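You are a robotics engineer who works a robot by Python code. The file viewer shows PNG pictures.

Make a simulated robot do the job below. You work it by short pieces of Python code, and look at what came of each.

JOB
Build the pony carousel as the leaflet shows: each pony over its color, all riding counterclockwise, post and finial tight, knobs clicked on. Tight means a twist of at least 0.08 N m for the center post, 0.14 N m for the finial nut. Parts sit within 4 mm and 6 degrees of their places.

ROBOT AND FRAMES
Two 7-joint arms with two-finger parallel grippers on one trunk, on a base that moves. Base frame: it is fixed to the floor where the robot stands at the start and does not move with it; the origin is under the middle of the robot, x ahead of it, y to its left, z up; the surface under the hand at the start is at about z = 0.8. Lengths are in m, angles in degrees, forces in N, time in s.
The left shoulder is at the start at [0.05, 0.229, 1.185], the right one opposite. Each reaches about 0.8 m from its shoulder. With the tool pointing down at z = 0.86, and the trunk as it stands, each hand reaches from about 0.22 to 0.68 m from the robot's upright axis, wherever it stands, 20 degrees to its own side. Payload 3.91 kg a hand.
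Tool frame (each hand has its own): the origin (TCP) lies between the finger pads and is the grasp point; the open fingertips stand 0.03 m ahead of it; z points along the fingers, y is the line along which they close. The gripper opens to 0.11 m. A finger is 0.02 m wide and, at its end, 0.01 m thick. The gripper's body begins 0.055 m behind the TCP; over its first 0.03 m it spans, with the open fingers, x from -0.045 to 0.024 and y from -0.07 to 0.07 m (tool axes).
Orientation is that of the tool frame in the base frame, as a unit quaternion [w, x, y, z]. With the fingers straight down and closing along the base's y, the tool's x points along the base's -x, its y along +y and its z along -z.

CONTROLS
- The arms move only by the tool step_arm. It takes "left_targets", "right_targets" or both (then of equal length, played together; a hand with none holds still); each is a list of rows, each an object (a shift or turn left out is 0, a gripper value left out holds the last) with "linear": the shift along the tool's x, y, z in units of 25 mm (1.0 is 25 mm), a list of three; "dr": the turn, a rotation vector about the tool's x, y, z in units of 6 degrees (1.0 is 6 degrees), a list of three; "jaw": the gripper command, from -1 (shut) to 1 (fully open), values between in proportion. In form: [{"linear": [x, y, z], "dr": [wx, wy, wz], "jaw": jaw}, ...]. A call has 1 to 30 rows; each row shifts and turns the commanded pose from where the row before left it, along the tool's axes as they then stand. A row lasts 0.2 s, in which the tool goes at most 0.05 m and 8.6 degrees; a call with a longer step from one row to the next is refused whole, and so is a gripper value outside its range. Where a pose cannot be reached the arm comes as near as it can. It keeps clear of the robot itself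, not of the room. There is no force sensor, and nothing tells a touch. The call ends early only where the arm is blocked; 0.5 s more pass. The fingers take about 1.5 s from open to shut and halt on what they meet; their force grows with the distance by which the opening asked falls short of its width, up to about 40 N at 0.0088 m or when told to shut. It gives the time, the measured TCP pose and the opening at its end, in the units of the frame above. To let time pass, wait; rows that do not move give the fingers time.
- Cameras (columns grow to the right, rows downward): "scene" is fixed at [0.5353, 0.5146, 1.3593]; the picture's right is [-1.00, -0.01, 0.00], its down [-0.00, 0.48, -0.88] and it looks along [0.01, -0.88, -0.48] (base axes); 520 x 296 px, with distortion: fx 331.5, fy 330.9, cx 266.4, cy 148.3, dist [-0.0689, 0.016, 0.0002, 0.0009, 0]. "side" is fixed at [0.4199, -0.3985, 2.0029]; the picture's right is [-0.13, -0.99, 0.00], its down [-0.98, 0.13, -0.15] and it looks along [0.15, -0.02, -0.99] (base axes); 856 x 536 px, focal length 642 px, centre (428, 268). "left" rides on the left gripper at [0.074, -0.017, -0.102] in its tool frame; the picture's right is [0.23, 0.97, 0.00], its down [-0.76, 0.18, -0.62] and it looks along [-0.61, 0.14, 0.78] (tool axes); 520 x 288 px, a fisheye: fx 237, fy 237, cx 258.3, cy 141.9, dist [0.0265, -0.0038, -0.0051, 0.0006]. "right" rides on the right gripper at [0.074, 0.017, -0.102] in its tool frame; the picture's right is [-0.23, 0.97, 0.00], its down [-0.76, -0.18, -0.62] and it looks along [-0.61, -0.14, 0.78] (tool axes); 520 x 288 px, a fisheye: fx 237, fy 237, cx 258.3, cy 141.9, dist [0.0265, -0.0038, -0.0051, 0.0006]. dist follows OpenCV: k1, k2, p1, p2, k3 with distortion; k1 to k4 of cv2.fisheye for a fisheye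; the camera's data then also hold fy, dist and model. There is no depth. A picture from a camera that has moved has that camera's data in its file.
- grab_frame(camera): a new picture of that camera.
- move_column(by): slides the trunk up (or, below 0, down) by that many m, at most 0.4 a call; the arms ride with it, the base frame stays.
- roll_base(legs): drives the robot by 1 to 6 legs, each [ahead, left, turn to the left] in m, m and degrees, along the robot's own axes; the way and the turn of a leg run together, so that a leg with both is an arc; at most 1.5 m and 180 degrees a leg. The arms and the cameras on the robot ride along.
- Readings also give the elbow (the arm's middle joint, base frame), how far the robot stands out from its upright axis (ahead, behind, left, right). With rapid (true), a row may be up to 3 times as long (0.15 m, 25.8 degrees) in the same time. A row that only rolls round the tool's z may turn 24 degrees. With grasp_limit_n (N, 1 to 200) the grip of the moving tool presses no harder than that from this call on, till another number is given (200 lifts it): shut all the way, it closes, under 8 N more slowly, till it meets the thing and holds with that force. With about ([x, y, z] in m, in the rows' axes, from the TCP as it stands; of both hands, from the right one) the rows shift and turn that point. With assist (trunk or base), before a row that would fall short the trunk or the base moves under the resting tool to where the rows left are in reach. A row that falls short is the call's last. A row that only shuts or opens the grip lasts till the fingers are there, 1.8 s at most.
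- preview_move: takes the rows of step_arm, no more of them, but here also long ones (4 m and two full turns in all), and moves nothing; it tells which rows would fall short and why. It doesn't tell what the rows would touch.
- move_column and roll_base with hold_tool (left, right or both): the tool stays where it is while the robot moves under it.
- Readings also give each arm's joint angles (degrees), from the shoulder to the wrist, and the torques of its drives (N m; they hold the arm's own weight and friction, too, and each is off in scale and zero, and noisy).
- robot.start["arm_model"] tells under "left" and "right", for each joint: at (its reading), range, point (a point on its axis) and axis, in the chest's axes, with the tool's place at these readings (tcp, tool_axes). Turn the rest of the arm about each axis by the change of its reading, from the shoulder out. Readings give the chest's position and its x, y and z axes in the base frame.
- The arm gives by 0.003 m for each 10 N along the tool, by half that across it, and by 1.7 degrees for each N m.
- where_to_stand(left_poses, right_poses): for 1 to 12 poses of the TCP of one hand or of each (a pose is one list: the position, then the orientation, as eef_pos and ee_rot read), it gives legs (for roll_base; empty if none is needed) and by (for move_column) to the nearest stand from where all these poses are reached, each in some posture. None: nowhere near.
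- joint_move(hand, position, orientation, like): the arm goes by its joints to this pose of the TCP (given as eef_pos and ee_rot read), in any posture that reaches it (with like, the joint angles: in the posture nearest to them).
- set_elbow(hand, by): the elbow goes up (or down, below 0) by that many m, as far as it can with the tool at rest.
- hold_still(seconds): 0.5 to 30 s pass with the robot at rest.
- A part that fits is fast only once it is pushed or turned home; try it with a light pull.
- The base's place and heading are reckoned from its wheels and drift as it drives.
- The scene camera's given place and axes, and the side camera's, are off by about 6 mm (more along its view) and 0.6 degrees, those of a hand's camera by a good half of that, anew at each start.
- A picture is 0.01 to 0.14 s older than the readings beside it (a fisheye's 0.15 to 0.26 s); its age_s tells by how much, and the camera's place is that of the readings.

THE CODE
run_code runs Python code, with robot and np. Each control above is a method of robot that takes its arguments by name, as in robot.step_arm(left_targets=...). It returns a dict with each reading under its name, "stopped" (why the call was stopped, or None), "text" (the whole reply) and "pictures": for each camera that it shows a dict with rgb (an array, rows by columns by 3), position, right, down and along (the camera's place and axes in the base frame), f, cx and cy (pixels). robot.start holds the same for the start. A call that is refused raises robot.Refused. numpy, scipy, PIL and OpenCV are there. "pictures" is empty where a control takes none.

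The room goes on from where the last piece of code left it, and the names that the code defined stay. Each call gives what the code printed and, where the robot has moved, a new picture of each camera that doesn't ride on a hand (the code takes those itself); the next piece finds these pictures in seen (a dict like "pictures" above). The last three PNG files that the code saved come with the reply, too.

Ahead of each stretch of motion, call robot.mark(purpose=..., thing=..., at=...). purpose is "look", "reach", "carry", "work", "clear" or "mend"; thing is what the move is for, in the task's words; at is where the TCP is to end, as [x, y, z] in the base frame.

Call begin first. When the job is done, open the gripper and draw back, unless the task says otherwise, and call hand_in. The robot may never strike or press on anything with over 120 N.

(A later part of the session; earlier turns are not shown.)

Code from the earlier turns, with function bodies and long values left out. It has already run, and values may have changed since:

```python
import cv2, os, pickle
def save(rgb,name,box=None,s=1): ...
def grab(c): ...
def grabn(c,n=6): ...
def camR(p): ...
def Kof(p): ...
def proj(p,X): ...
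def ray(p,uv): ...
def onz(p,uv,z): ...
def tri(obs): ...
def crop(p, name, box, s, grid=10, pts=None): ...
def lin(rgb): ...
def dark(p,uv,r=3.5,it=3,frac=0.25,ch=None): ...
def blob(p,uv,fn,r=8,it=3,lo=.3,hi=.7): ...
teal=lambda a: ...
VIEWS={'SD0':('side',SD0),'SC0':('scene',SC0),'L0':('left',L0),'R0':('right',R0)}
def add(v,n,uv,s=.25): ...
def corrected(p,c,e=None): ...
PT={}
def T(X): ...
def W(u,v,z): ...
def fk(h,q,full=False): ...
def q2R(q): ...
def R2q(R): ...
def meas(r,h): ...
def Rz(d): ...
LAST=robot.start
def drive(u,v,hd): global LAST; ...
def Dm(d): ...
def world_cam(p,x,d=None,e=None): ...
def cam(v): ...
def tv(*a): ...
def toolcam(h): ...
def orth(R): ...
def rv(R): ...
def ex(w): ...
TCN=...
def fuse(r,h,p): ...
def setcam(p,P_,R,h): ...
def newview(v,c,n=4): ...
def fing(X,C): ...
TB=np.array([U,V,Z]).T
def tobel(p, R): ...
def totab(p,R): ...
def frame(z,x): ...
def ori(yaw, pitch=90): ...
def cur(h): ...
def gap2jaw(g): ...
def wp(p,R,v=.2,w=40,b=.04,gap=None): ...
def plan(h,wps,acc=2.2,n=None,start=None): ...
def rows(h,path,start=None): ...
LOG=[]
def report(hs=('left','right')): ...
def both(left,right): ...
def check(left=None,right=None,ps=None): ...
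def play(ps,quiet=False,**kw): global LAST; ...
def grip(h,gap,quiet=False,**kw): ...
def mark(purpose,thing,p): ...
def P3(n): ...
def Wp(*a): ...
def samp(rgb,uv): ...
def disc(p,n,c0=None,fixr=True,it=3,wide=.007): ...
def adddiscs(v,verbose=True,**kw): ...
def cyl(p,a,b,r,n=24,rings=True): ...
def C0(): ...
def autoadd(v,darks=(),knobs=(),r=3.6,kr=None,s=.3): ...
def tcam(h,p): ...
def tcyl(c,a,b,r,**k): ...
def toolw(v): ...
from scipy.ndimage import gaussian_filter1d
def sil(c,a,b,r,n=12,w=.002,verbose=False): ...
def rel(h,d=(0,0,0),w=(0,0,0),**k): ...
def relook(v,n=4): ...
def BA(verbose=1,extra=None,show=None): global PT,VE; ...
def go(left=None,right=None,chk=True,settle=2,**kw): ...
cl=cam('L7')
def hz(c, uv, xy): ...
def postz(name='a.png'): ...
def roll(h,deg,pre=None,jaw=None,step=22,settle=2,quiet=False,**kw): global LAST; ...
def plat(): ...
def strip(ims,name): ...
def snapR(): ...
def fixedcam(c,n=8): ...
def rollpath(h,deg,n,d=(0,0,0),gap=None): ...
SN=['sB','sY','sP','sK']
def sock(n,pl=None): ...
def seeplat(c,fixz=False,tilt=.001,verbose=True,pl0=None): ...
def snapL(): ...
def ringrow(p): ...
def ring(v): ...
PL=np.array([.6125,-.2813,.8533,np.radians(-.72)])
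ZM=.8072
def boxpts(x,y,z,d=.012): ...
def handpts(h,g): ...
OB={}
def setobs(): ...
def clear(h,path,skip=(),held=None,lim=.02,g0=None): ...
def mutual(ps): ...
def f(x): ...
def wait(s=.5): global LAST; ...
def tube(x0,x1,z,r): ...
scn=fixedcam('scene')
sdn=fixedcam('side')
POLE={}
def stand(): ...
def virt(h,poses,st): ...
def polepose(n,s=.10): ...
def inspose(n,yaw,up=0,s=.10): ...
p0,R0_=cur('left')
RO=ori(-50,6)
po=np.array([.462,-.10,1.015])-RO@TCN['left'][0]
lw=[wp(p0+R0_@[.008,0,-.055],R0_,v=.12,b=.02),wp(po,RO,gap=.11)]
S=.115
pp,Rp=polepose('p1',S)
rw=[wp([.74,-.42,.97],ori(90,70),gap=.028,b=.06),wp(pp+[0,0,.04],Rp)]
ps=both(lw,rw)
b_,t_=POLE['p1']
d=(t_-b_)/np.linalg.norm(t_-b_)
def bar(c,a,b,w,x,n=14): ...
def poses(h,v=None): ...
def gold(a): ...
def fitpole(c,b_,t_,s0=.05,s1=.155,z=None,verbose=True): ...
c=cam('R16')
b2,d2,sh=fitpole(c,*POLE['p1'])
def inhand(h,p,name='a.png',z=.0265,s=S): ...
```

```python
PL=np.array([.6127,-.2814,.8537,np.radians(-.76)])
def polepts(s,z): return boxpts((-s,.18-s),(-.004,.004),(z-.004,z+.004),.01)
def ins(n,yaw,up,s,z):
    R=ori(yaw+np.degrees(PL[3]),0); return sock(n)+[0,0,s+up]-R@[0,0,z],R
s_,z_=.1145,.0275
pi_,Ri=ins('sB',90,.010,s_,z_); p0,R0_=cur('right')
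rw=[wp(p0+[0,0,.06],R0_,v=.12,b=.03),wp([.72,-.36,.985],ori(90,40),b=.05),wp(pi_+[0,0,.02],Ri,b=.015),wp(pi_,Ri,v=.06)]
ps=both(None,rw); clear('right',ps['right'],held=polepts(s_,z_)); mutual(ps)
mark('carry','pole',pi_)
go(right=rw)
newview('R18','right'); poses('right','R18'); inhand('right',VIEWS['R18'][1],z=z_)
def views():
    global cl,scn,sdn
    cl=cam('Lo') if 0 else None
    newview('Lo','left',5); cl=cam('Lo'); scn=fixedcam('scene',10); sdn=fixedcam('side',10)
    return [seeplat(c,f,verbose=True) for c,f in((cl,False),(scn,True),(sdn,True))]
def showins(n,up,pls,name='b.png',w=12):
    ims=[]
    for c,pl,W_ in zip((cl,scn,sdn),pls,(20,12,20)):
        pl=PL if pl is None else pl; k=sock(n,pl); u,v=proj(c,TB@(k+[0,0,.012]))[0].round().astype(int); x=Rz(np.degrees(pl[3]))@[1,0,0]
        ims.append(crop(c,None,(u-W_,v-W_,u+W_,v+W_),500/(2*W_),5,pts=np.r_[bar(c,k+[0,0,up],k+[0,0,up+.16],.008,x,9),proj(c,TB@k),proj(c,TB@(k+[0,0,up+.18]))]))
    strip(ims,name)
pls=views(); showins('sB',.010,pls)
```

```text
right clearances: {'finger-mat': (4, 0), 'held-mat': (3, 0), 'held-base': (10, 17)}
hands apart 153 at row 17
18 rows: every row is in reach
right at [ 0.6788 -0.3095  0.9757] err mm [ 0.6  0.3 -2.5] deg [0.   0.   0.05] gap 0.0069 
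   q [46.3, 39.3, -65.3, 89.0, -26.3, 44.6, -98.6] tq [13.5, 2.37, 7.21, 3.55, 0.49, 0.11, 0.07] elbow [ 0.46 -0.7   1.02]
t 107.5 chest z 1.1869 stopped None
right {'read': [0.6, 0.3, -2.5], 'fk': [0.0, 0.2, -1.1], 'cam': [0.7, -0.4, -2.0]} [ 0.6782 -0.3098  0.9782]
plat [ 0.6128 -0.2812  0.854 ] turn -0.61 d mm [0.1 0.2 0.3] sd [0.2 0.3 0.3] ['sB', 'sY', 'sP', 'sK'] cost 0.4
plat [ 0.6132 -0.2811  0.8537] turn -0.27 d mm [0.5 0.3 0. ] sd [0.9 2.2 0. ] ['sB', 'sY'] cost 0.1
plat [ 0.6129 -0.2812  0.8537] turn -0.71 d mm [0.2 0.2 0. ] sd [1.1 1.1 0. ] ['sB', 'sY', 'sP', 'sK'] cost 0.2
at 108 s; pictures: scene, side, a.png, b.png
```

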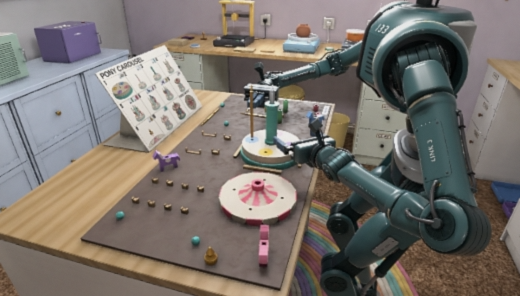

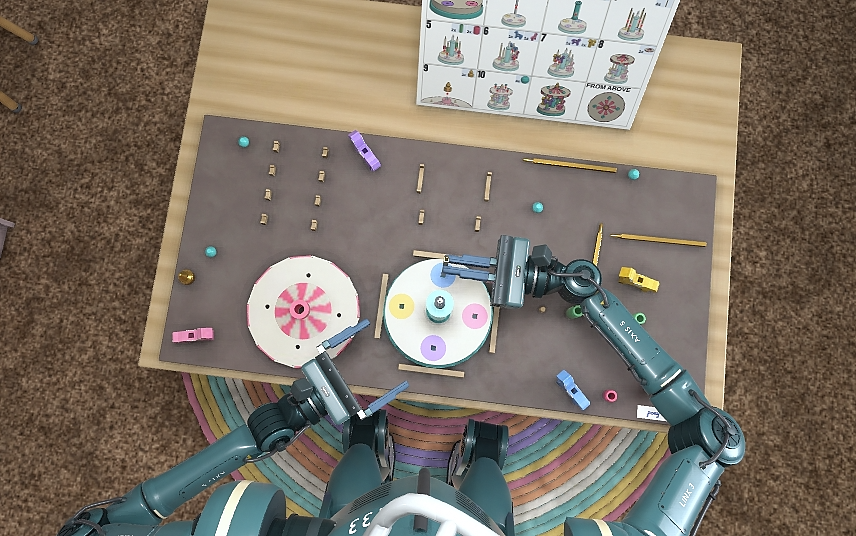

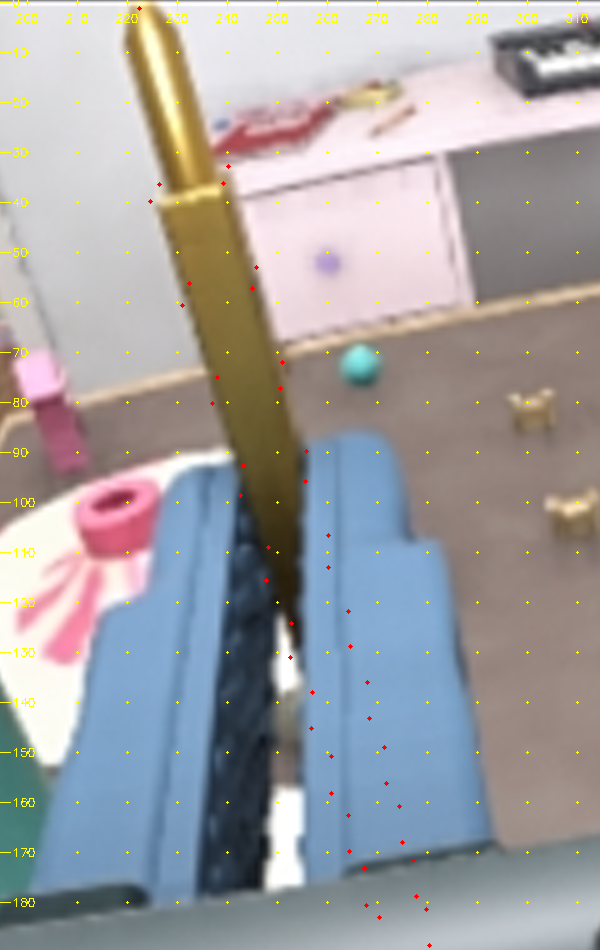

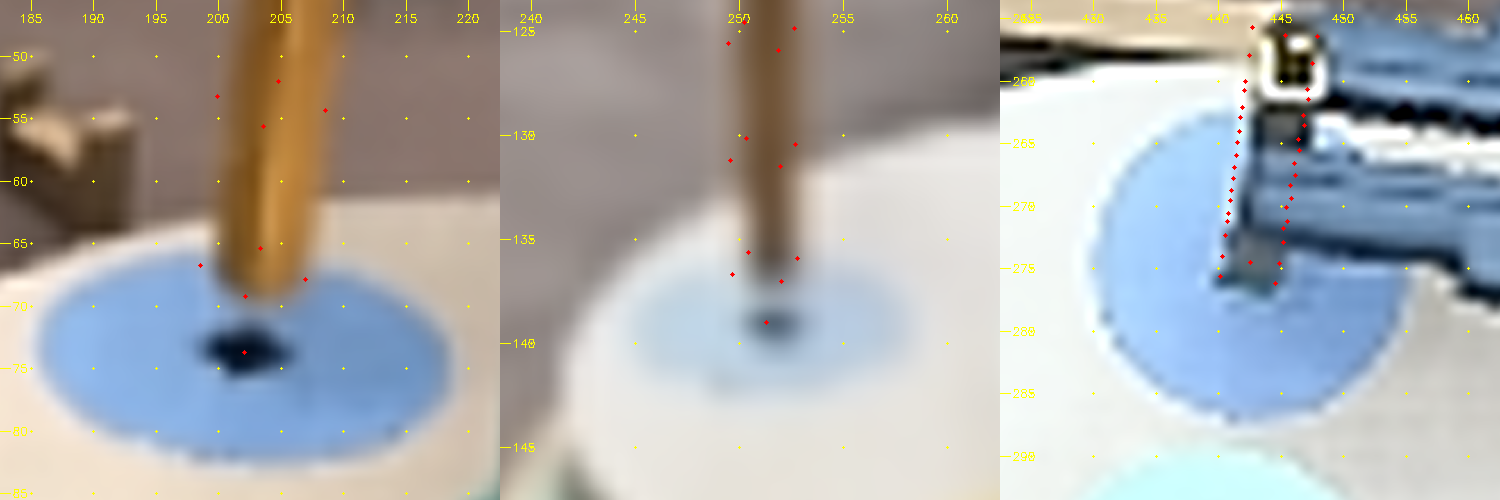

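```python
def goldline(c,k,z0,z1,half=.011,n=10):
    """sideways offset of the upright gold pole from the line through k, by colour"""
    A=TB@k; s=np.cross([0,0,1.],c['position']-A); s/=np.linalg.norm(s); o=[]
    for z in np.linspace(z0,z1,n):
        ts=np.linspace(-half,half,111); Sx=np.mean([samp(c['rgb'],proj(c,A+[0,0,z+dz]+s*ts[:,None])) for dz in(-.001,0,.001)],0); f=Sx[:,2]
        e=[]; i0=55+np.argmin(gaussian_filter1d(f,8)[40:71])-15; lo=f[i0]
        for side in(f[i0:],f[:i0+1][::-1]):
            hi=side[-6:].mean(); w=np.clip(((side-lo)/max(hi-lo,1)-.3)/.4,0,1); w=np.maximum.accumulate(w); e+=[((1-w).sum()-.5)*(ts[1]-ts[0]),hi-lo]
        o.append([z,ts[i0]+(e[0]-e[2])/2,(e[0]+e[2]),min(e[1],e[3])])
    o=np.array(o); print('dir',T(s)[:2].round(2),'off',(o[:,1]*1e3).round(1),'w',(o[:,2]*1e3).round(1),'c',o[:,3].round(0)); return T(s)[:2],o
def sockoff(c,k,r):
    u0=proj(c,TB@k)[0]; u=dark(c,u0,r); X=T(onz(c,u,k[2])[0]); return X
for c,pl,r in((cl,pls[0],4.5),(scn,pls[1],2.6)):
    k=sock('sB',pl); print('socket seen',((sockoff(c,k,r)-k)*1e3).round(1) if c is cl else ''); goldline(c,k,.012,.09)
sil(cl,sock('sB',pls[0])+[0,0,.012],sock('sB',pls[0])+[0,0,.09],.0055,10,verbose=True)
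sil(scn,sock('sB',pls[1])+[0,0,.012],sock('sB',pls[1])+[0,0,.09],.005,10,verbose=True)
print('scene socket at start',((sockoff(cam('SC0'),T(PT['sB']),3)-T(PT['sB']))*1e3).round(1))
```

```text
socket seen [ 0.2 -0.3  0. ]
dir [-0.65 -0.76] off [ 0.6  0.1  0.3 -0.2 -1.9  1.5  2.2  0.8  0.9  1.1] w [ 9.7  8.4  9.4  7.5  4.3 11.4  7.8  9.7 10.1  9.5] c [146.  73.  70.  74.  31.  74.  -3.  57.  81.  78.]
socket seen 
dir [-0.95 -0.31] off [1.2 1.5 1.2 1.  0.9 1.1 1.1 0.8 0.9 1.9] w [8.4 7.9 9.5 9.3 9.4 9.  9.1 9.6 9.2 7.1] c [125.  88.  77.  66.  72.  79.  71.  64.  46.  47.]
dir [-0.65 -0.76  0.  ] off [0.7 0.8 0.6 0.8 0.9 1.1 0.8 0.9 1.  1. ] r [5.1 5.1 5.1 5.2 5.  5.6 5.4 5.1 5.2 5.3] g [53. 22. 22. 19. 28. 36. 13. 67. 85. 36.]
dir [-0.95 -0.31  0.  ] off [1.3 1.3 1.2 1.  0.9 1.  1.  0.7 0.9 1.4] r [4.  4.  4.4 4.4 4.5 4.4 4.4 4.6 4.6 4.1] g [95. 96. 54. 43. 46. 55. 47. 40. 35. 58.]
scene socket at start [-0.5  0.4  0. ]
at 108 s; pictures: none, as the robot has not moved
```

```python
def shoulder(c,k):
    """height above the platform of the pole's lower visible end is hidden once in; use hand height instead"""
    return None
mark('work','pole',cur('right')[0]+[0,0,-.03])
go(right=[rel('right',(0.0001,.0009,-.004),v=.02,b=.001),rel('right',(0.0001,.0009,-.013),v=.015)],chk=False)
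poses('right'); pls=views(); showins('sB',0,pls); inhand('right',grabn('right',3),z=z_)
sil(cl,sock('sB',pls[0])+[0,0,.006],sock('sB',pls[0])+[0,0,.08],.0052,10,verbose=True);
```

```text
right at [ 0.6788 -0.3086  0.9638] err mm [ 0.6  0.3 -1.4] deg [ 0.   -0.    0.28] gap 0.0069 
   q [46.2, 38.8, -66.7, 87.4, -24.7, 45.1, -101.2] tq [13.21, 2.71, 7.34, 3.45, 0.49, 0.15, 0.0] elbow [ 0.46 -0.69  1.02]
t 109.0 chest z 1.1865 stopped None
right {'read': [0.6, 0.3, -1.4], 'fk': [-0.2, -0.2, -0.1]} [ 0.6783 -0.3089  0.9652]
plat [ 0.613  -0.2811  0.8539] turn -0.53 d mm [0.3 0.3 0.2] sd [0.2 0.3 0.3] ['sB', 'sY', 'sP', 'sK'] cost 0.8
plat [ 0.6127 -0.2811  0.8537] turn -0.8 d mm [-0.   0.3 -0. ] sd [0.8 2.  0. ] ['sB', 'sY'] cost 0.5
plat [ 0.6129 -0.2812  0.8537] turn -0.71 d mm [0.2 0.2 0. ] sd [1.1 1.1 0. ] ['sB', 'sY', 'sP', 'sK'] cost 0.3
dir [-0.65 -0.76  0.  ] off [0.2 0.1 0.6 0.3 0.2 0.4 0.6 0.5 0.3 0.8] r [5.2 5.  5.  5.2 5.  5.3 5.2 5.4 5.2 5.2] g [46. 58. 19. 20. 19. 23. 31. 13. 69. 66.]
at 109 s; pictures: scene, side, b.png, a.png
```

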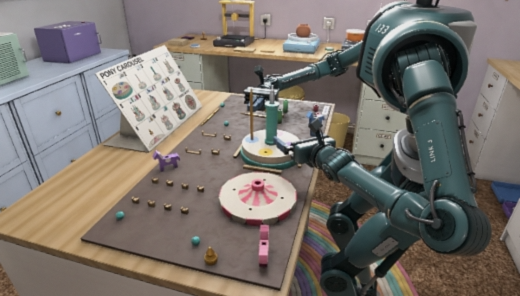

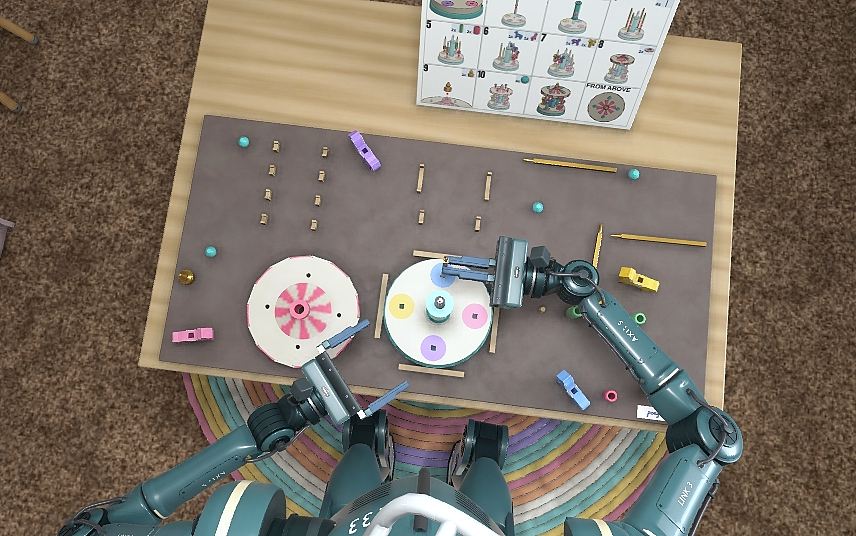

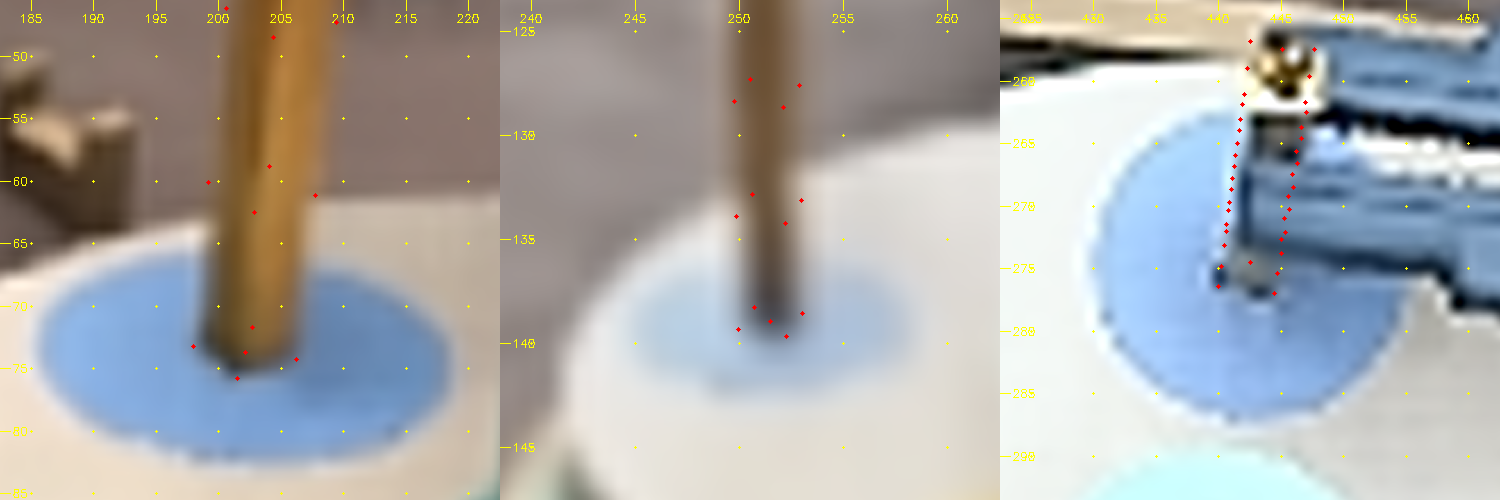

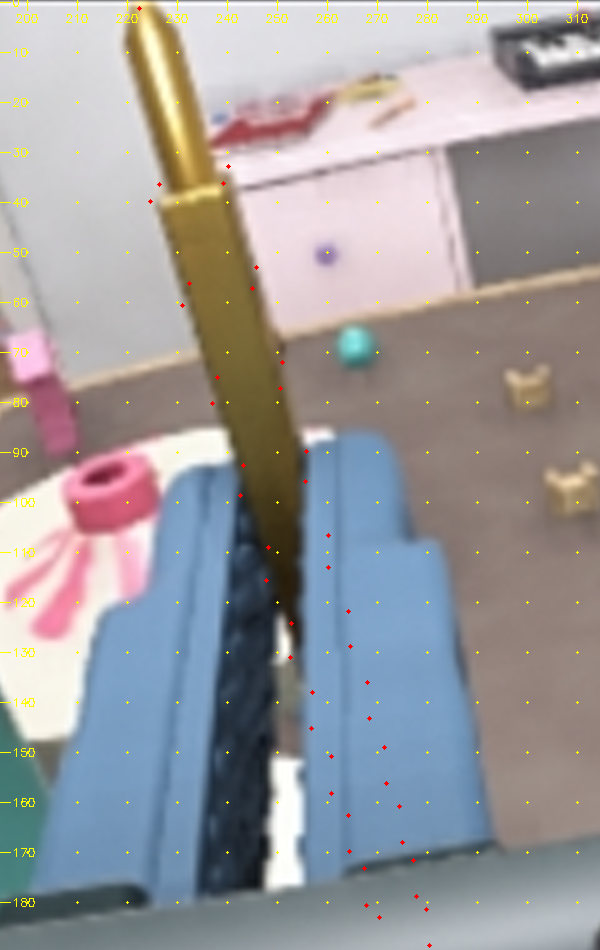

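```python
go(right=[rel('right',(0,0,-.017),v=.02)],chk=False,settle=1); poses('right')
go(right=[rel('right',(0,0,-.005),v=.012)],chk=False,settle=1); poses('right')
inhand('right',grabn('right',3),z=z_);
```

```text
right at [ 0.6786 -0.3084  0.9473] err mm [ 0.3  0.5 -0.9] deg [0.   0.   0.05] gap 0.0069 
   q [44.6, 37.4, -66.5, 84.7, -24.9, 46.5, -103.2] tq [12.61, 2.94, 7.79, 3.39, 0.51, 0.09, -0.06] elbow [ 0.45 -0.69  1.  ]
t 110.5 chest z 1.1865 stopped None
right {'read': [0.3, 0.5, -0.9], 'fk': [0.1, 0.6, -1.3]} [ 0.6783 -0.3089  0.9482]
right at [ 0.6796 -0.3086  0.943 ] err mm [ 1.3  0.3 -0.2] deg [ 0.13 -0.1   0.28] gap 0.0069 
   q [44.0, 37.1, -66.2, 84.0, -24.8, 47.0, -104.0] tq [11.33, 2.12, 6.19, 2.55, 0.28, 0.17, -0.06] elbow [ 0.45 -0.69  1.  ]
t 111.4 chest z 1.1866 stopped None
right {'read': [1.3, 0.3, -0.2], 'fk': [-0.1, -0.2, -0.2]} [ 0.6783 -0.3089  0.9432]
at 111 s; pictures: scene, side, a.png
```

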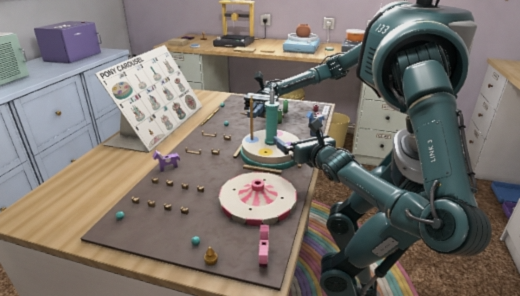

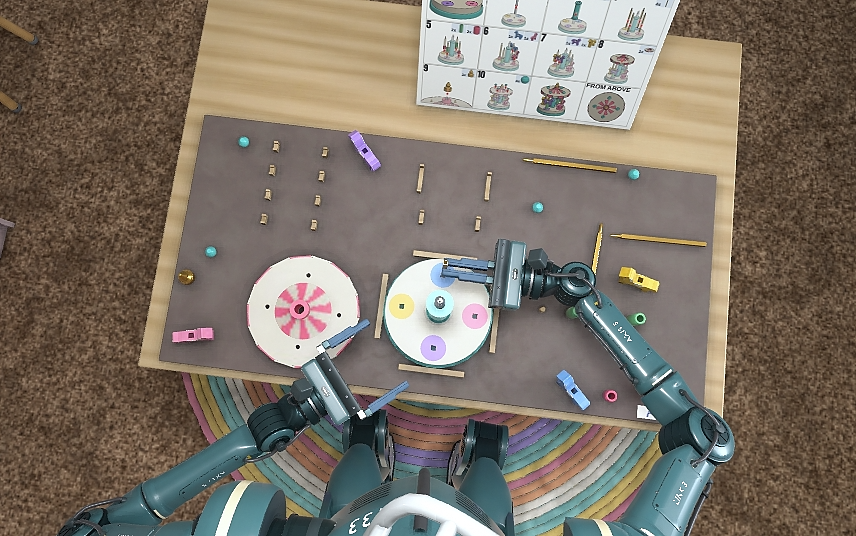

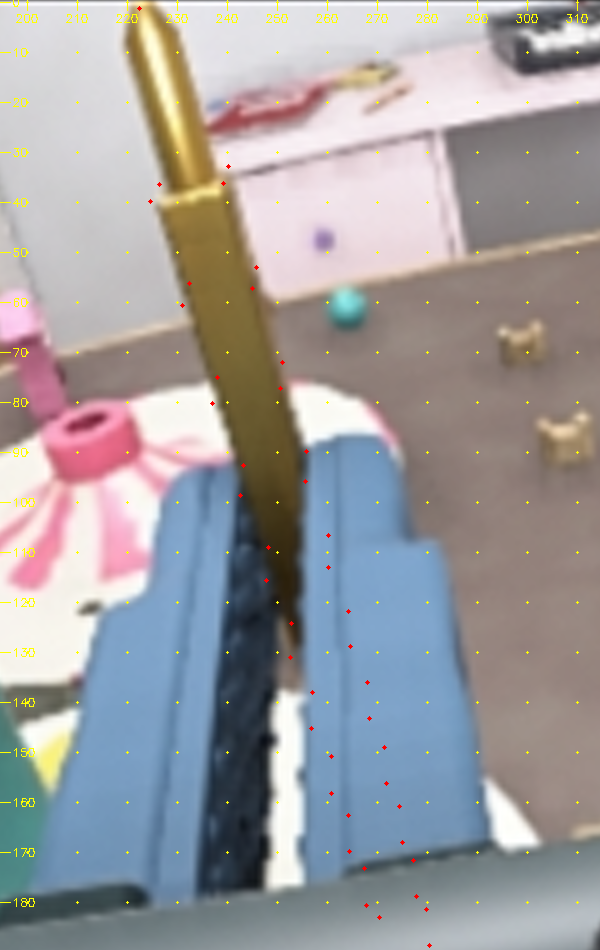

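```python
def jac(h,r=None):
    r=r or LAST; P_,Rt,pt,ax=fk(h,r[h+'_joint angles'],True); C=np.array(r['chest axes']).T; Rt2=totab(np.zeros(3),C)[1]
    tip=P_+Rt@[0,0,.027]
    return np.array([np.r_[Rt2@np.cross(a,tip-p),Rt2@a] for a,p in zip(ax,pt)])
def force(h,ref):
    J=jac(h)[:,:3]; dt=np.array(LAST[h+'_joint torques'])-np.array(ref[h+'_joint torques']); w=1/np.array([.6,.6,.5,.35,.1,.12,.1])
    return -np.linalg.lstsq(J*w[:,None],dt*w,rcond=None)[0].round(1)
ref=LOG[-2][1]; print(force('right',ref))
go(right=[rel('right',(0,0,-.003),v=.01)],chk=False,settle=1); poses('right'); print(force('right',ref))
inhand('right',grabn('right',3),z=z_);
```

```text
[ 0.6 -0.8  2.1]
right at [ 0.6795 -0.3086  0.9429] err mm [1.2 0.3 2.7] deg [ 0.06 -0.05  0.1 ] gap 0.0069 
   q [44.0, 37.0, -66.1, 83.9, -24.8, 47.1, -104.1] tq [9.65, 2.18, 3.38, 2.22, -0.2, -0.27, -0.06] elbow [ 0.45 -0.69  1.  ]
t 112.1 chest z 1.1854 stopped None
right {'read': [1.2, 0.3, 2.7], 'fk': [1.4, -0.3, 2.3]} [ 0.6783 -0.3089  0.9402]
[-0.1 -4.   6.2]
at 112 s; pictures: scene, side, a.png
```

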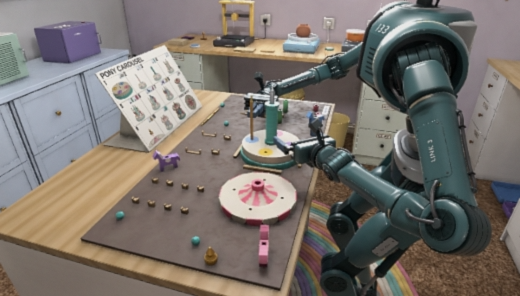

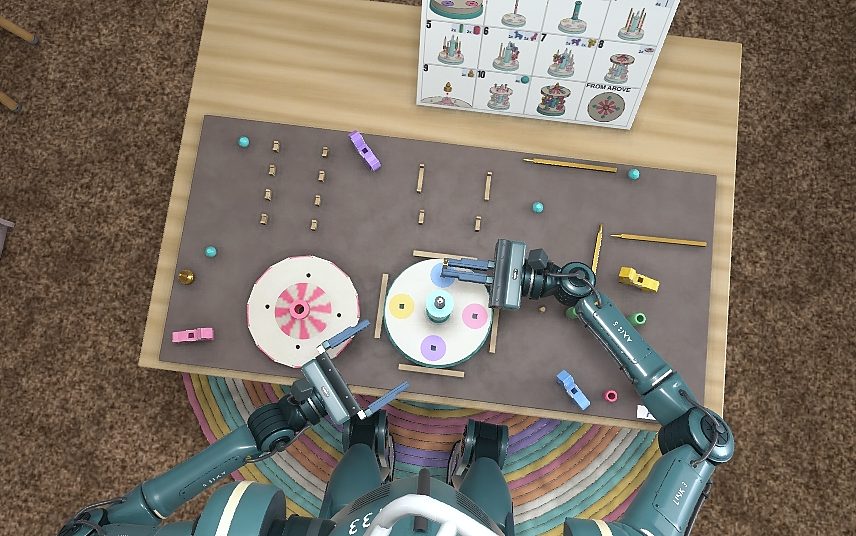

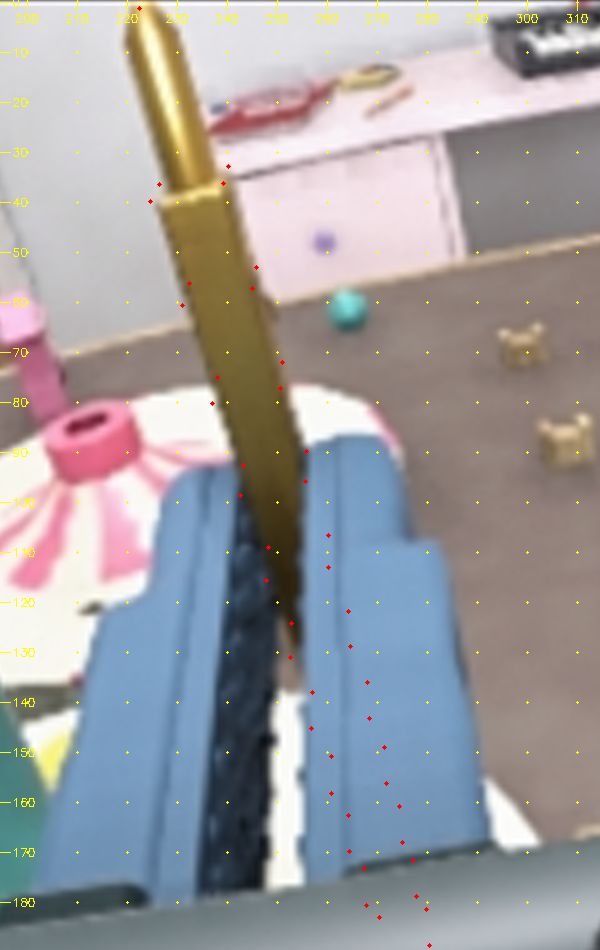

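```python
go(right=[rel('right',(0,0,-.004),v=.015)],chk=False,settle=1); poses('right'); print(force('right',ref))
i1=inhand('right',grabn('right',3),z=z_)
go(right=[rel('right',(0,0,.0105),v=.025)],chk=False,settle=1); poses('right'); print(force('right',ref))
i2=inhand('right',grabn('right',3),z=z_)
strip([crop(x,None,(195,0,315,120),5,10) for x in(i1,i2)],'a.png')
```

```text
right at [ 0.6791 -0.3086  0.9427] err mm [0.8 0.3 6.5] deg [ 0.62 -0.38  0.17] gap 0.0069 
   q [43.7, 36.8, -65.8, 83.7, -24.7, 47.4, -104.7] tq [6.34, 2.71, 0.32, 0.38, -0.75, -0.46, -0.02] elbow [ 0.45 -0.68  1.  ]
t 112.8 chest z 1.1855 stopped None
right {'read': [0.8, 0.3, 6.5], 'fk': [0.8, 0.1, 6.4]} [ 0.6783 -0.3089  0.9362]
[ 0.3 -3.7 11.2]
right at [ 0.6777 -0.3079  0.9449] err mm [-0.6  0.9 -1.8] deg [-0.15 -0.19 -0.01] gap 0.0069 
   q [44.1, 37.3, -66.1, 84.7, -25.2, 46.5, -103.5] tq [13.17, 2.92, 7.39, 3.4, 0.54, 0.27, 0.03] elbow [ 0.45 -0.69  1.01]
t 113.7 chest z 1.1864 stopped None
right {'read': [-0.6, 0.9, -1.8], 'fk': [-0.2, 0.7, -1.4]} [ 0.6783 -0.3089  0.9467]
[ 0.7  0.5 -0.3]
at 114 s; pictures: scene, side, a.png
```

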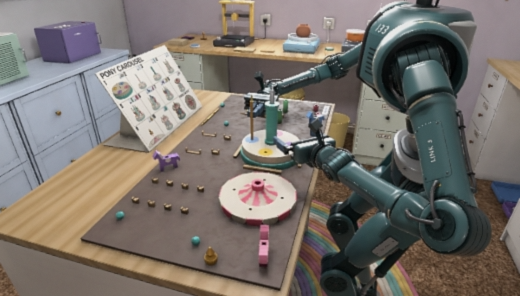

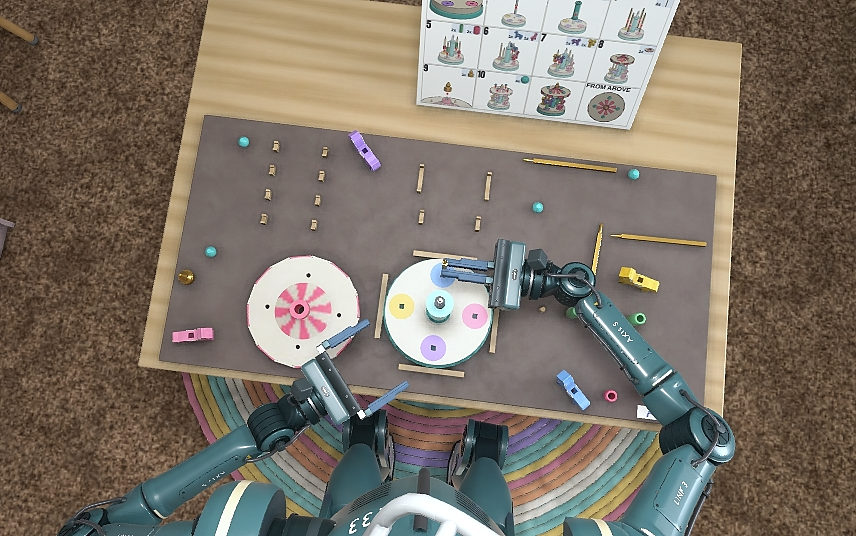

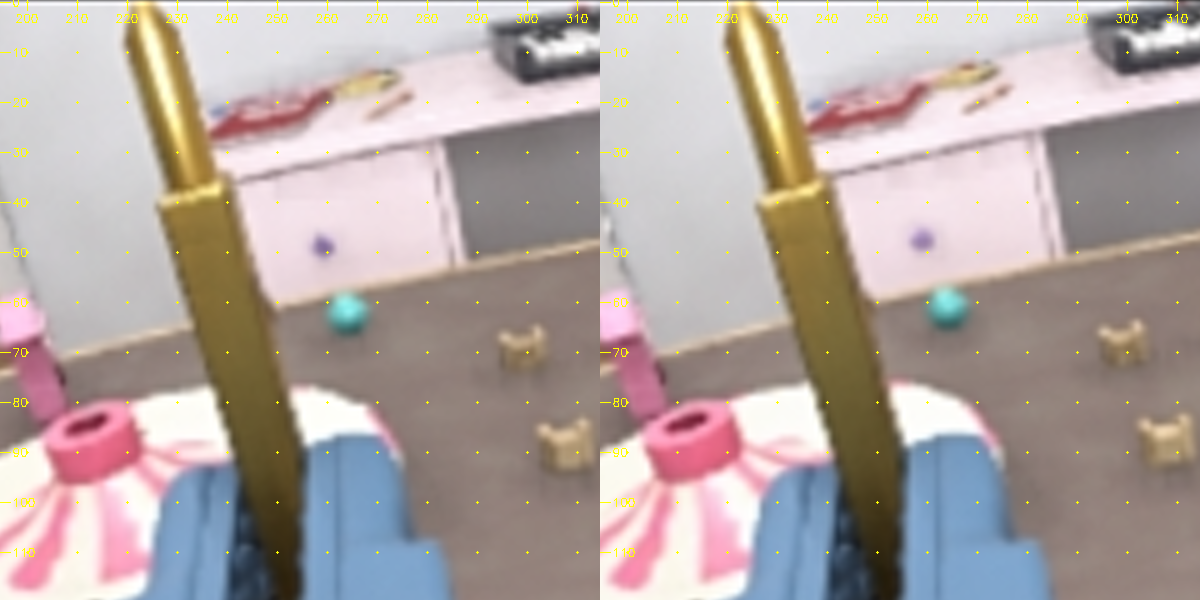

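```python
# rectify the leaflet
cA=tv(('SD0',(417,104)),('L13',(156.5,96.5)),('L2',(57.5,100))); print(cA)
c=cam('L13'); A0=np.array([1.016,-.1925,.8045])
def rect(c,o,ex_,ey_,w,h,s=5000):
    x,y=np.meshgrid(np.arange(int(w*s))/s,np.arange(int(h*s))[::-1]/s); X=o+x[...,None]*ex_+y[...,None]*ey_
    uv=proj(c,X.reshape(-1,3)@TB.T).reshape(*x.shape,2).astype(np.float32); return cv2.remap(c['rgb'],uv[...,0],uv[...,1],cv2.INTER_CUBIC)
top=tv(('SC0',(95.5,72.8)),('L0',(75,252)))
print(top)
A0=cA[0]; an=np.radians(45)
for an in(np.radians(48),):
    im=rect(c,A0+[0,.005,0],np.array([0,-1,0.]),np.array([np.cos(an),0,np.sin(an)]),.125,.215,6000); im2=rect(cam('L2'),A0+[0,.005,0],np.array([0,-1,0.]),np.array([np.cos(an),0,np.sin(an)]),.125,.215,6000)
    strip([im,im2],'a.png')
```

```text
(array([ 1.0139, -0.1923,  0.8054]), [[-0.31, 0.25], [-0.26, 0.33], [-0.29, -0.85]])
(array([ 1.196 , -0.2302,  1.0433]), [[0.64, 2.21], [-0.87, 1.67]])
at 114 s; pictures: a.png
```

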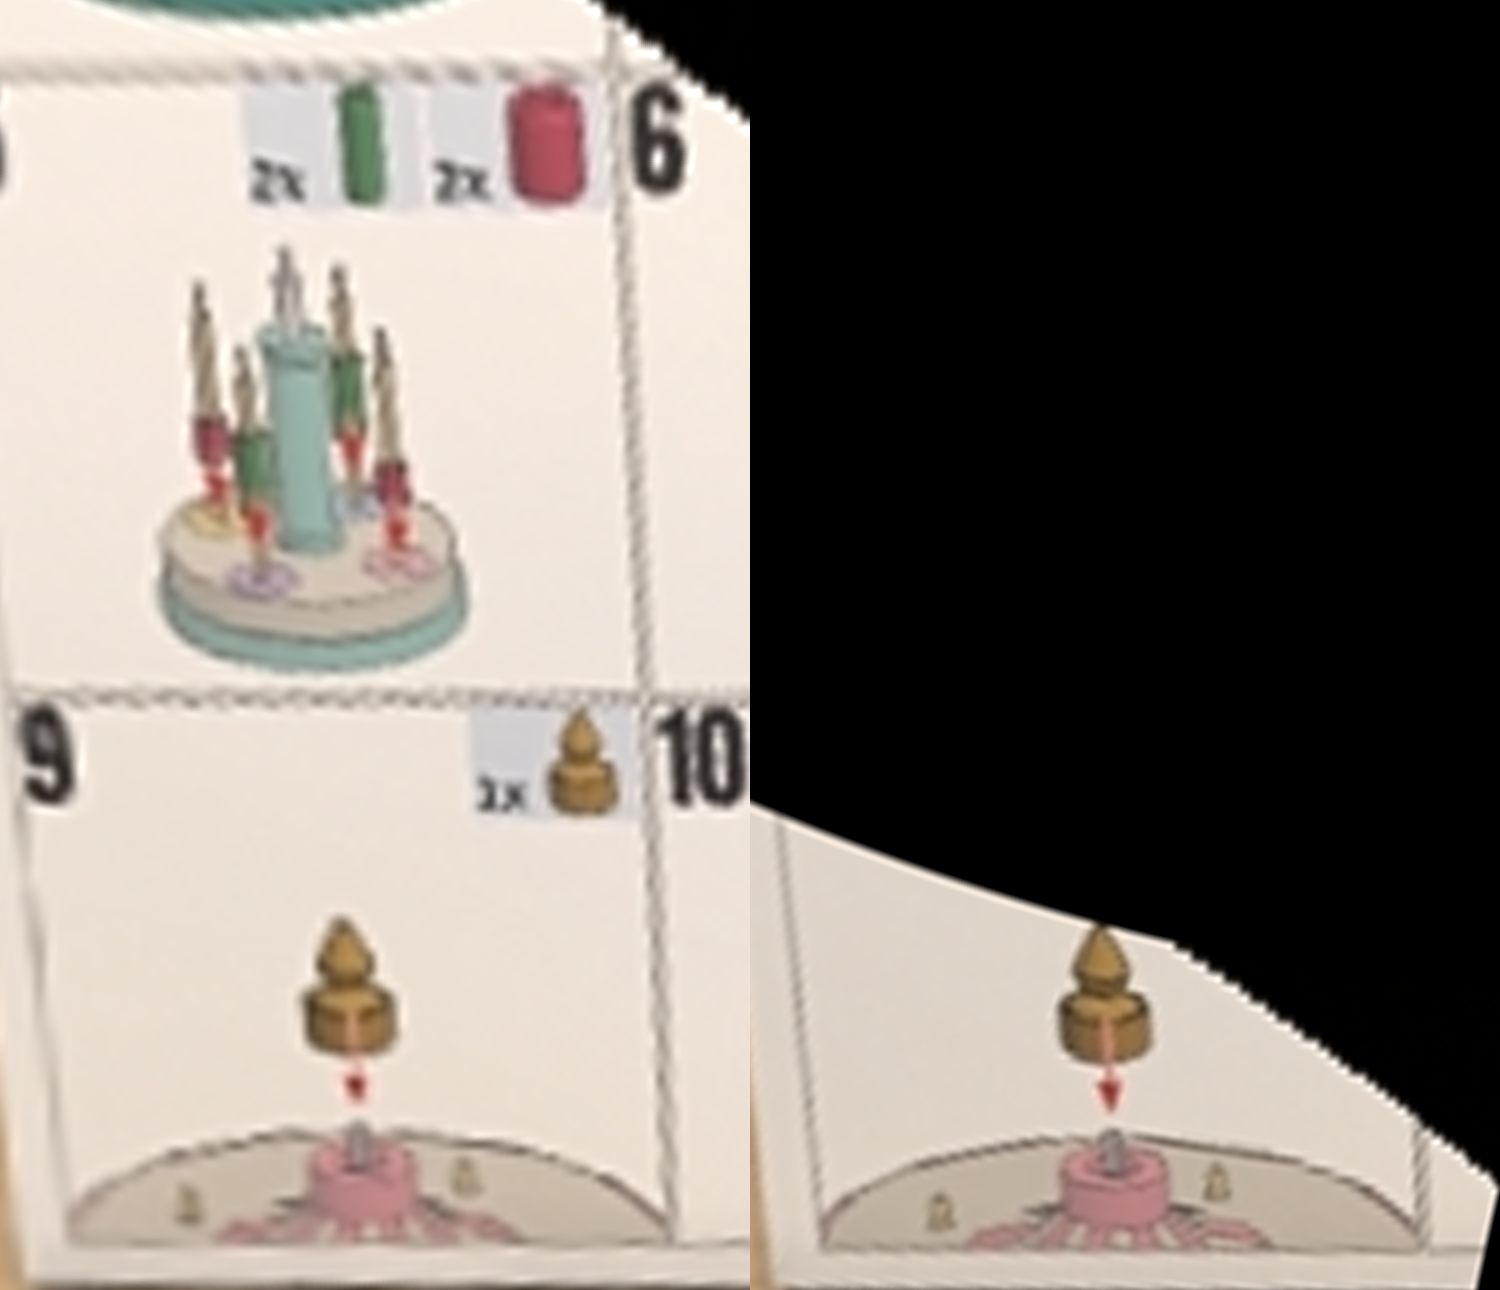

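```python
def pole_in(n): k=sock(n); OB['pole'+n]=(k[0],k[1],.0052,.85,k[2]+.155)
def release_to_pole(pn,via,thing='pole'):
    p0,R0_=cur('right'); pp,Rp=polepose(pn,S); pp[2]=.8392
    rw=[wp(p0+R0_@[.004,0,-.04],R0_,v=.12,b=.015)]+via+[wp(pp+[0,0,.045],Rp)]
    ps=both(None,rw); clear('right',ps['right']); mark('reach',thing,pp); go(right=rw,settle=2)
    newview('Rp','right'); c=cam('Rp'); b2,d2,sh=fitpole(c,*POLE[pn]); poses('right','Rp')
    crop(c,'a.png',(160,0,360,190),4,10,pts=np.r_[bar(c,b2,b2+d2*sh,.0075,[0,0,1]),proj(c,TB@(b2+d2*(sh+.02)))])
    return b2+d2*(sh-.16),d2
mark('work','pole',cur('right')[0]+[0,0,-.003])
go(right=[rel('right',(0,0,-.003),v=.02)],chk=False,settle=0,quiet=True)
mark('clear','pole',cur('right')[0]+[0,-.04,0])
grip('right',.026,quiet=True); pole_in('sB')
pb,pd=release_to_pole('p4',[wp([.76,-.56,.96],ori(90,55),b=.08)])
pls=views()
sil(cl,sock('sB',pls[0])+[0,0,.006],sock('sB',pls[0])+[0,0,.10],.0052,10,verbose=True)
print('tip',tv(('Lo',(0,0)),('Rp',(0,0))) if 0 else '')
crop(sdn,'b.png',(415,245,475,325),9,10,pts=proj(sdn,Wp(sock('sB')+[0,0,.155],PL[:3]+[0,0,.194])))
```

```text
right clearances: {'finger-polesB': (8, 0), 'finger-hY': (11, 12)}
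16 rows: every row is in reach
right at [ 0.7996 -0.6516  0.882 ] err mm [-0.3  0.5 -2.2] deg [-0.18  0.14  0.1 ] gap 0.0259 
   q [82.4, 40.1, -99.5, 52.8, -86.0, 75.2, -78.2] tq [17.32, 1.82, 5.83, -0.04, 0.0, -0.08, 0.06] elbow [ 0.51 -0.7   1.15]
t 118.9 chest z 1.1863 stopped None
n 18 width 0.0079 off [ 0.2 -0.4 -0.7] rms 0.03
shoulder at 0.1576
right {'read': [-0.3, 0.5, -2.2], 'fk': [-0.2, 1.0, -0.3], 'cam': [1.0, -1.4, -2.1]} [ 0.7999 -0.652   0.8842]
plat [ 0.6131 -0.2819  0.8535] turn -0.53 d mm [ 0.4 -0.5 -0.2] sd [0.2 0.2 0.3] ['sB', 'sY', 'sP', 'sK'] cost 1.3
plat [ 0.6132 -0.2804  0.8537] turn -0.74 d mm [ 0.5  1.  -0. ] sd [0.9 2.6 0. ] ['sB'] cost 0.0
plat [ 0.6128 -0.2812  0.8537] turn -0.74 d mm [ 0.1  0.2 -0. ] sd [1.1 1.1 0. ] ['sB', 'sY', 'sP', 'sK'] cost 0.2
dir [-0.65 -0.76  0.  ] off [0.2 0.4 0.5 0.3 0.6 0.3 0.2 0.6 0.4 0.4] r [5.2 4.8 5.1 5.1 5.2 5.1 5.3 5.1 5.1 5.3] g [83. 47. 25. 18. 25. 26. 19. 65. 44. 27.]
tip
at 119 s; pictures: scene, side, a.png, b.png
```

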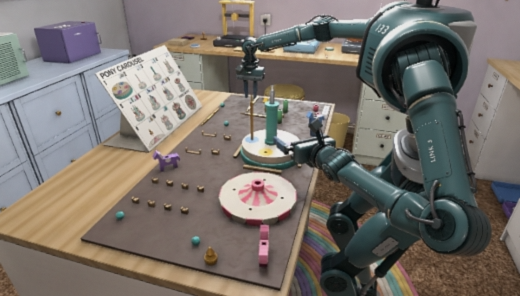

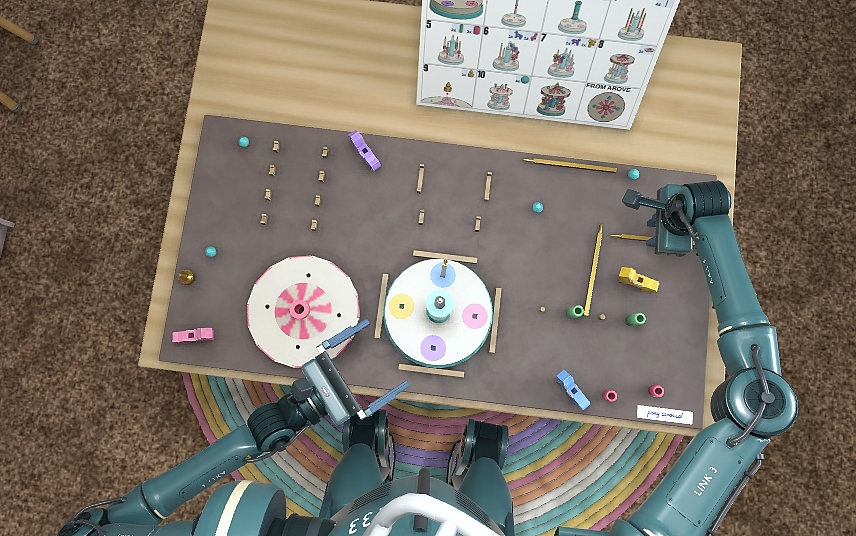

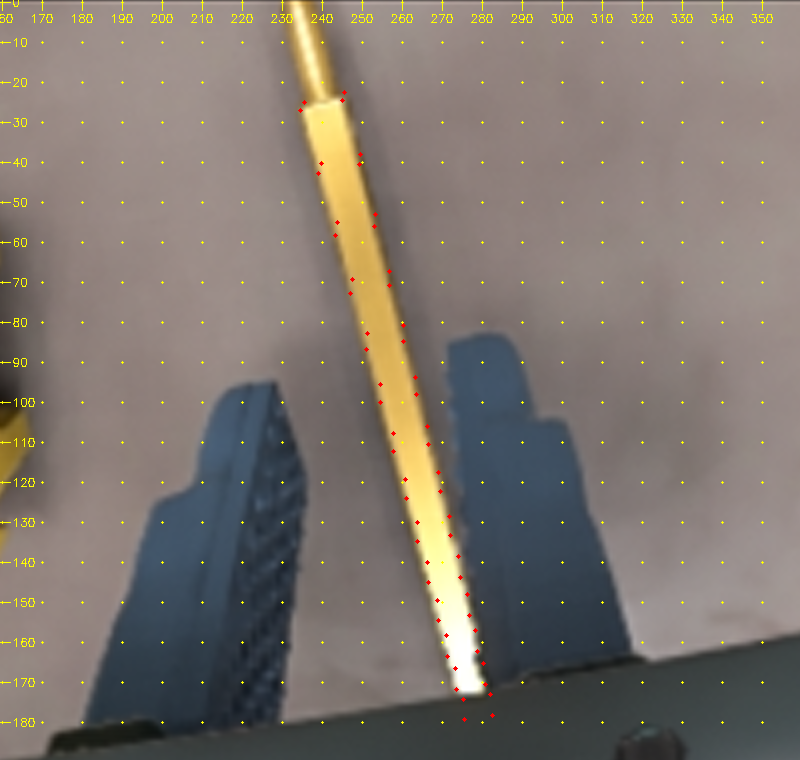

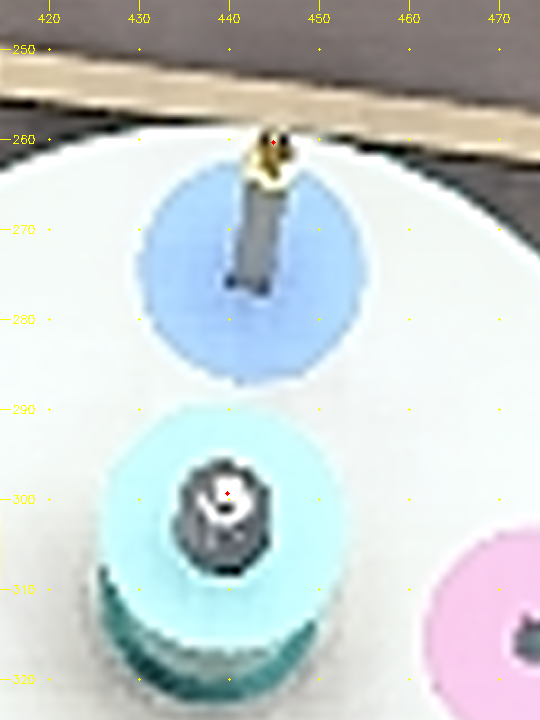

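```python
def pole_s(z):
    c=tcam('right',grabn('right',3)); xs=np.linspace(.035,.056,106)
    wd=np.mean([samp(c['rgb'],proj(c,[[x,k*.0031,z-.0036] for x in xs])) for k in(1,-1)],0)
    g=np.linalg.norm(gaussian_filter1d(wd,3,axis=0,order=1),axis=1); return .16-xs[g.argmax()],c
def pick_pole(pb,pd):
    R=frame([0,0,-1],pd); p=pb+pd*S; p[2]=.8392; mark('reach','pole',p)
    go(right=[wp(p+[0,0,.01],R,v=.08,b=.005),wp(p,R,v=.03)],chk=False,settle=0,quiet=True)
    grip('right',0); o=poses('right'); z=(o['read'][2]+o['fk'][2])/2-.8114
    s,c=pole_s(z); print('s',round(s,4),'z',round(z,4)); assert .006<LAST['right_finger_gap']<.008
    return s,z
def carry_pole(n,yaw,s,z,via):
    pi_,Ri=ins(n,yaw,.010,s,z); p0,R0_=cur('right')
    rw=[wp(p0+[0,0,.07],R0_,v=.12,b=.025)]+via+[wp(pi_+[0,0,.02],Ri,b=.015),wp(pi_,Ri,v=.06)]
    ps=both(None,rw); b=clear('right',ps['right'],held=polepts(s,z)); mutual(ps)
    assert all(d>.004 for k,(d,i) in b.items() if k[1]!='mat'); mark('carry','pole',pi_); go(right=rw); return look_pole(n,s,z)
def look_pole(n,s,z,up=.009):
    global pls
    poses('right'); pls=views(); showins(n,up,pls); inhand('right',grabn('right',3),z=z,s=s)
    for c,pl in zip((cl,scn),(pls[0],pls[2])): sil(c,sock(n,pl)+[0,0,.013],sock(n,pl)+[0,0,.09],.005,10,verbose=True)
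s_,z_=pick_pole(pb,pd)
carry_pole('sP',90,s_,z_,[wp([.70,-.52,.99],ori(90,45),b=.06),wp([.58,-.40,1.005],ori(90,5),b=.04)])
```

```text
right at [ 0.8003 -0.6534  0.8386] err mm [-0.1  1.1 -0.6] deg [ 0.    0.   -0.33] gap 0.0069 
   q [77.3, 37.2, -99.2, 46.7, -85.8, 70.8, -80.6] tq [13.93, 1.71, 4.0, 0.17, 0.07, -0.38, 0.07] elbow [ 0.52 -0.68  1.13]
t 120.9 chest z 1.1858 stopped None
right {'read': [-0.1, 1.1, -0.6], 'fk': [-0.5, -0.1, -0.1]} [ 0.8004 -0.6544  0.8392]
s 0.1136 z 0.0274
right clearances: {'finger-mat': (4, 0), 'held-mat': (3, 0), 'held-hY': (6, 7), 'held-g1': (19, 11), 'held-base': (10, 19)}
hands apart 77 at row 19
20 rows: every row is in reach
right at [ 0.5453 -0.3074  0.9758] err mm [-1.2  0.5 -1.5] deg [-0.04  0.34 -0.06] gap 0.0068 
   q [39.6, 53.9, -73.7, 118.0, -19.1, 26.8, -110.0] tq [9.41, 3.67, 6.14, 3.71, 0.3, 0.38, 0.05] elbow [ 0.4  -0.75  1.03]
t 125.4 chest z 1.1846 stopped None
right {'read': [-1.2, 0.5, -1.5], 'fk': [-0.6, -0.9, -0.9]} [ 0.5465 -0.308   0.9773]
plat [ 0.6128 -0.2822  0.8535] turn -0.68 d mm [ 0.1 -0.8 -0.2] sd [0.2 0.2 0.3] ['sB', 'sY', 'sP', 'sK'] cost 1.9
plat [ 0.6131 -0.2798  0.8537] turn -0.74 d mm [ 0.4  1.6 -0. ] sd [1.3 2.9 0. ] ['sB'] cost 0.0
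plat [ 0.6128 -0.2812  0.8537] turn -0.74 d mm [0.1 0.2 0. ] sd [1.1 1.1 0. ] ['sB', 'sY', 'sP', 'sK'] cost 0.1
dir [-0.91 -0.42  0.  ] off [ 1.4  1.4  1.5  1.4  1.5  0.3 -0.8  0.3  0.1  1.5] r [4.9 5.  4.9 4.9 4.9 3.8 4.8 3.8 3.7 4.9] g [45. 53. 52. 60. 53. 46. 47. 21. 22. 20.]
dir [-0.98 -0.18  0.  ] off [1.9 1.9 1.5 1.4 1.8 1.6 1.6 2.  1.7 1.5] r [3.7 4.  3.9 4.1 4.5 4.4 4.2 4.  3.8 3.7] g [51. 88. 84. 33. 42. 41. 33. 32. 38. 38.]
at 125 s; pictures: scene, side, b.png, a.png
```

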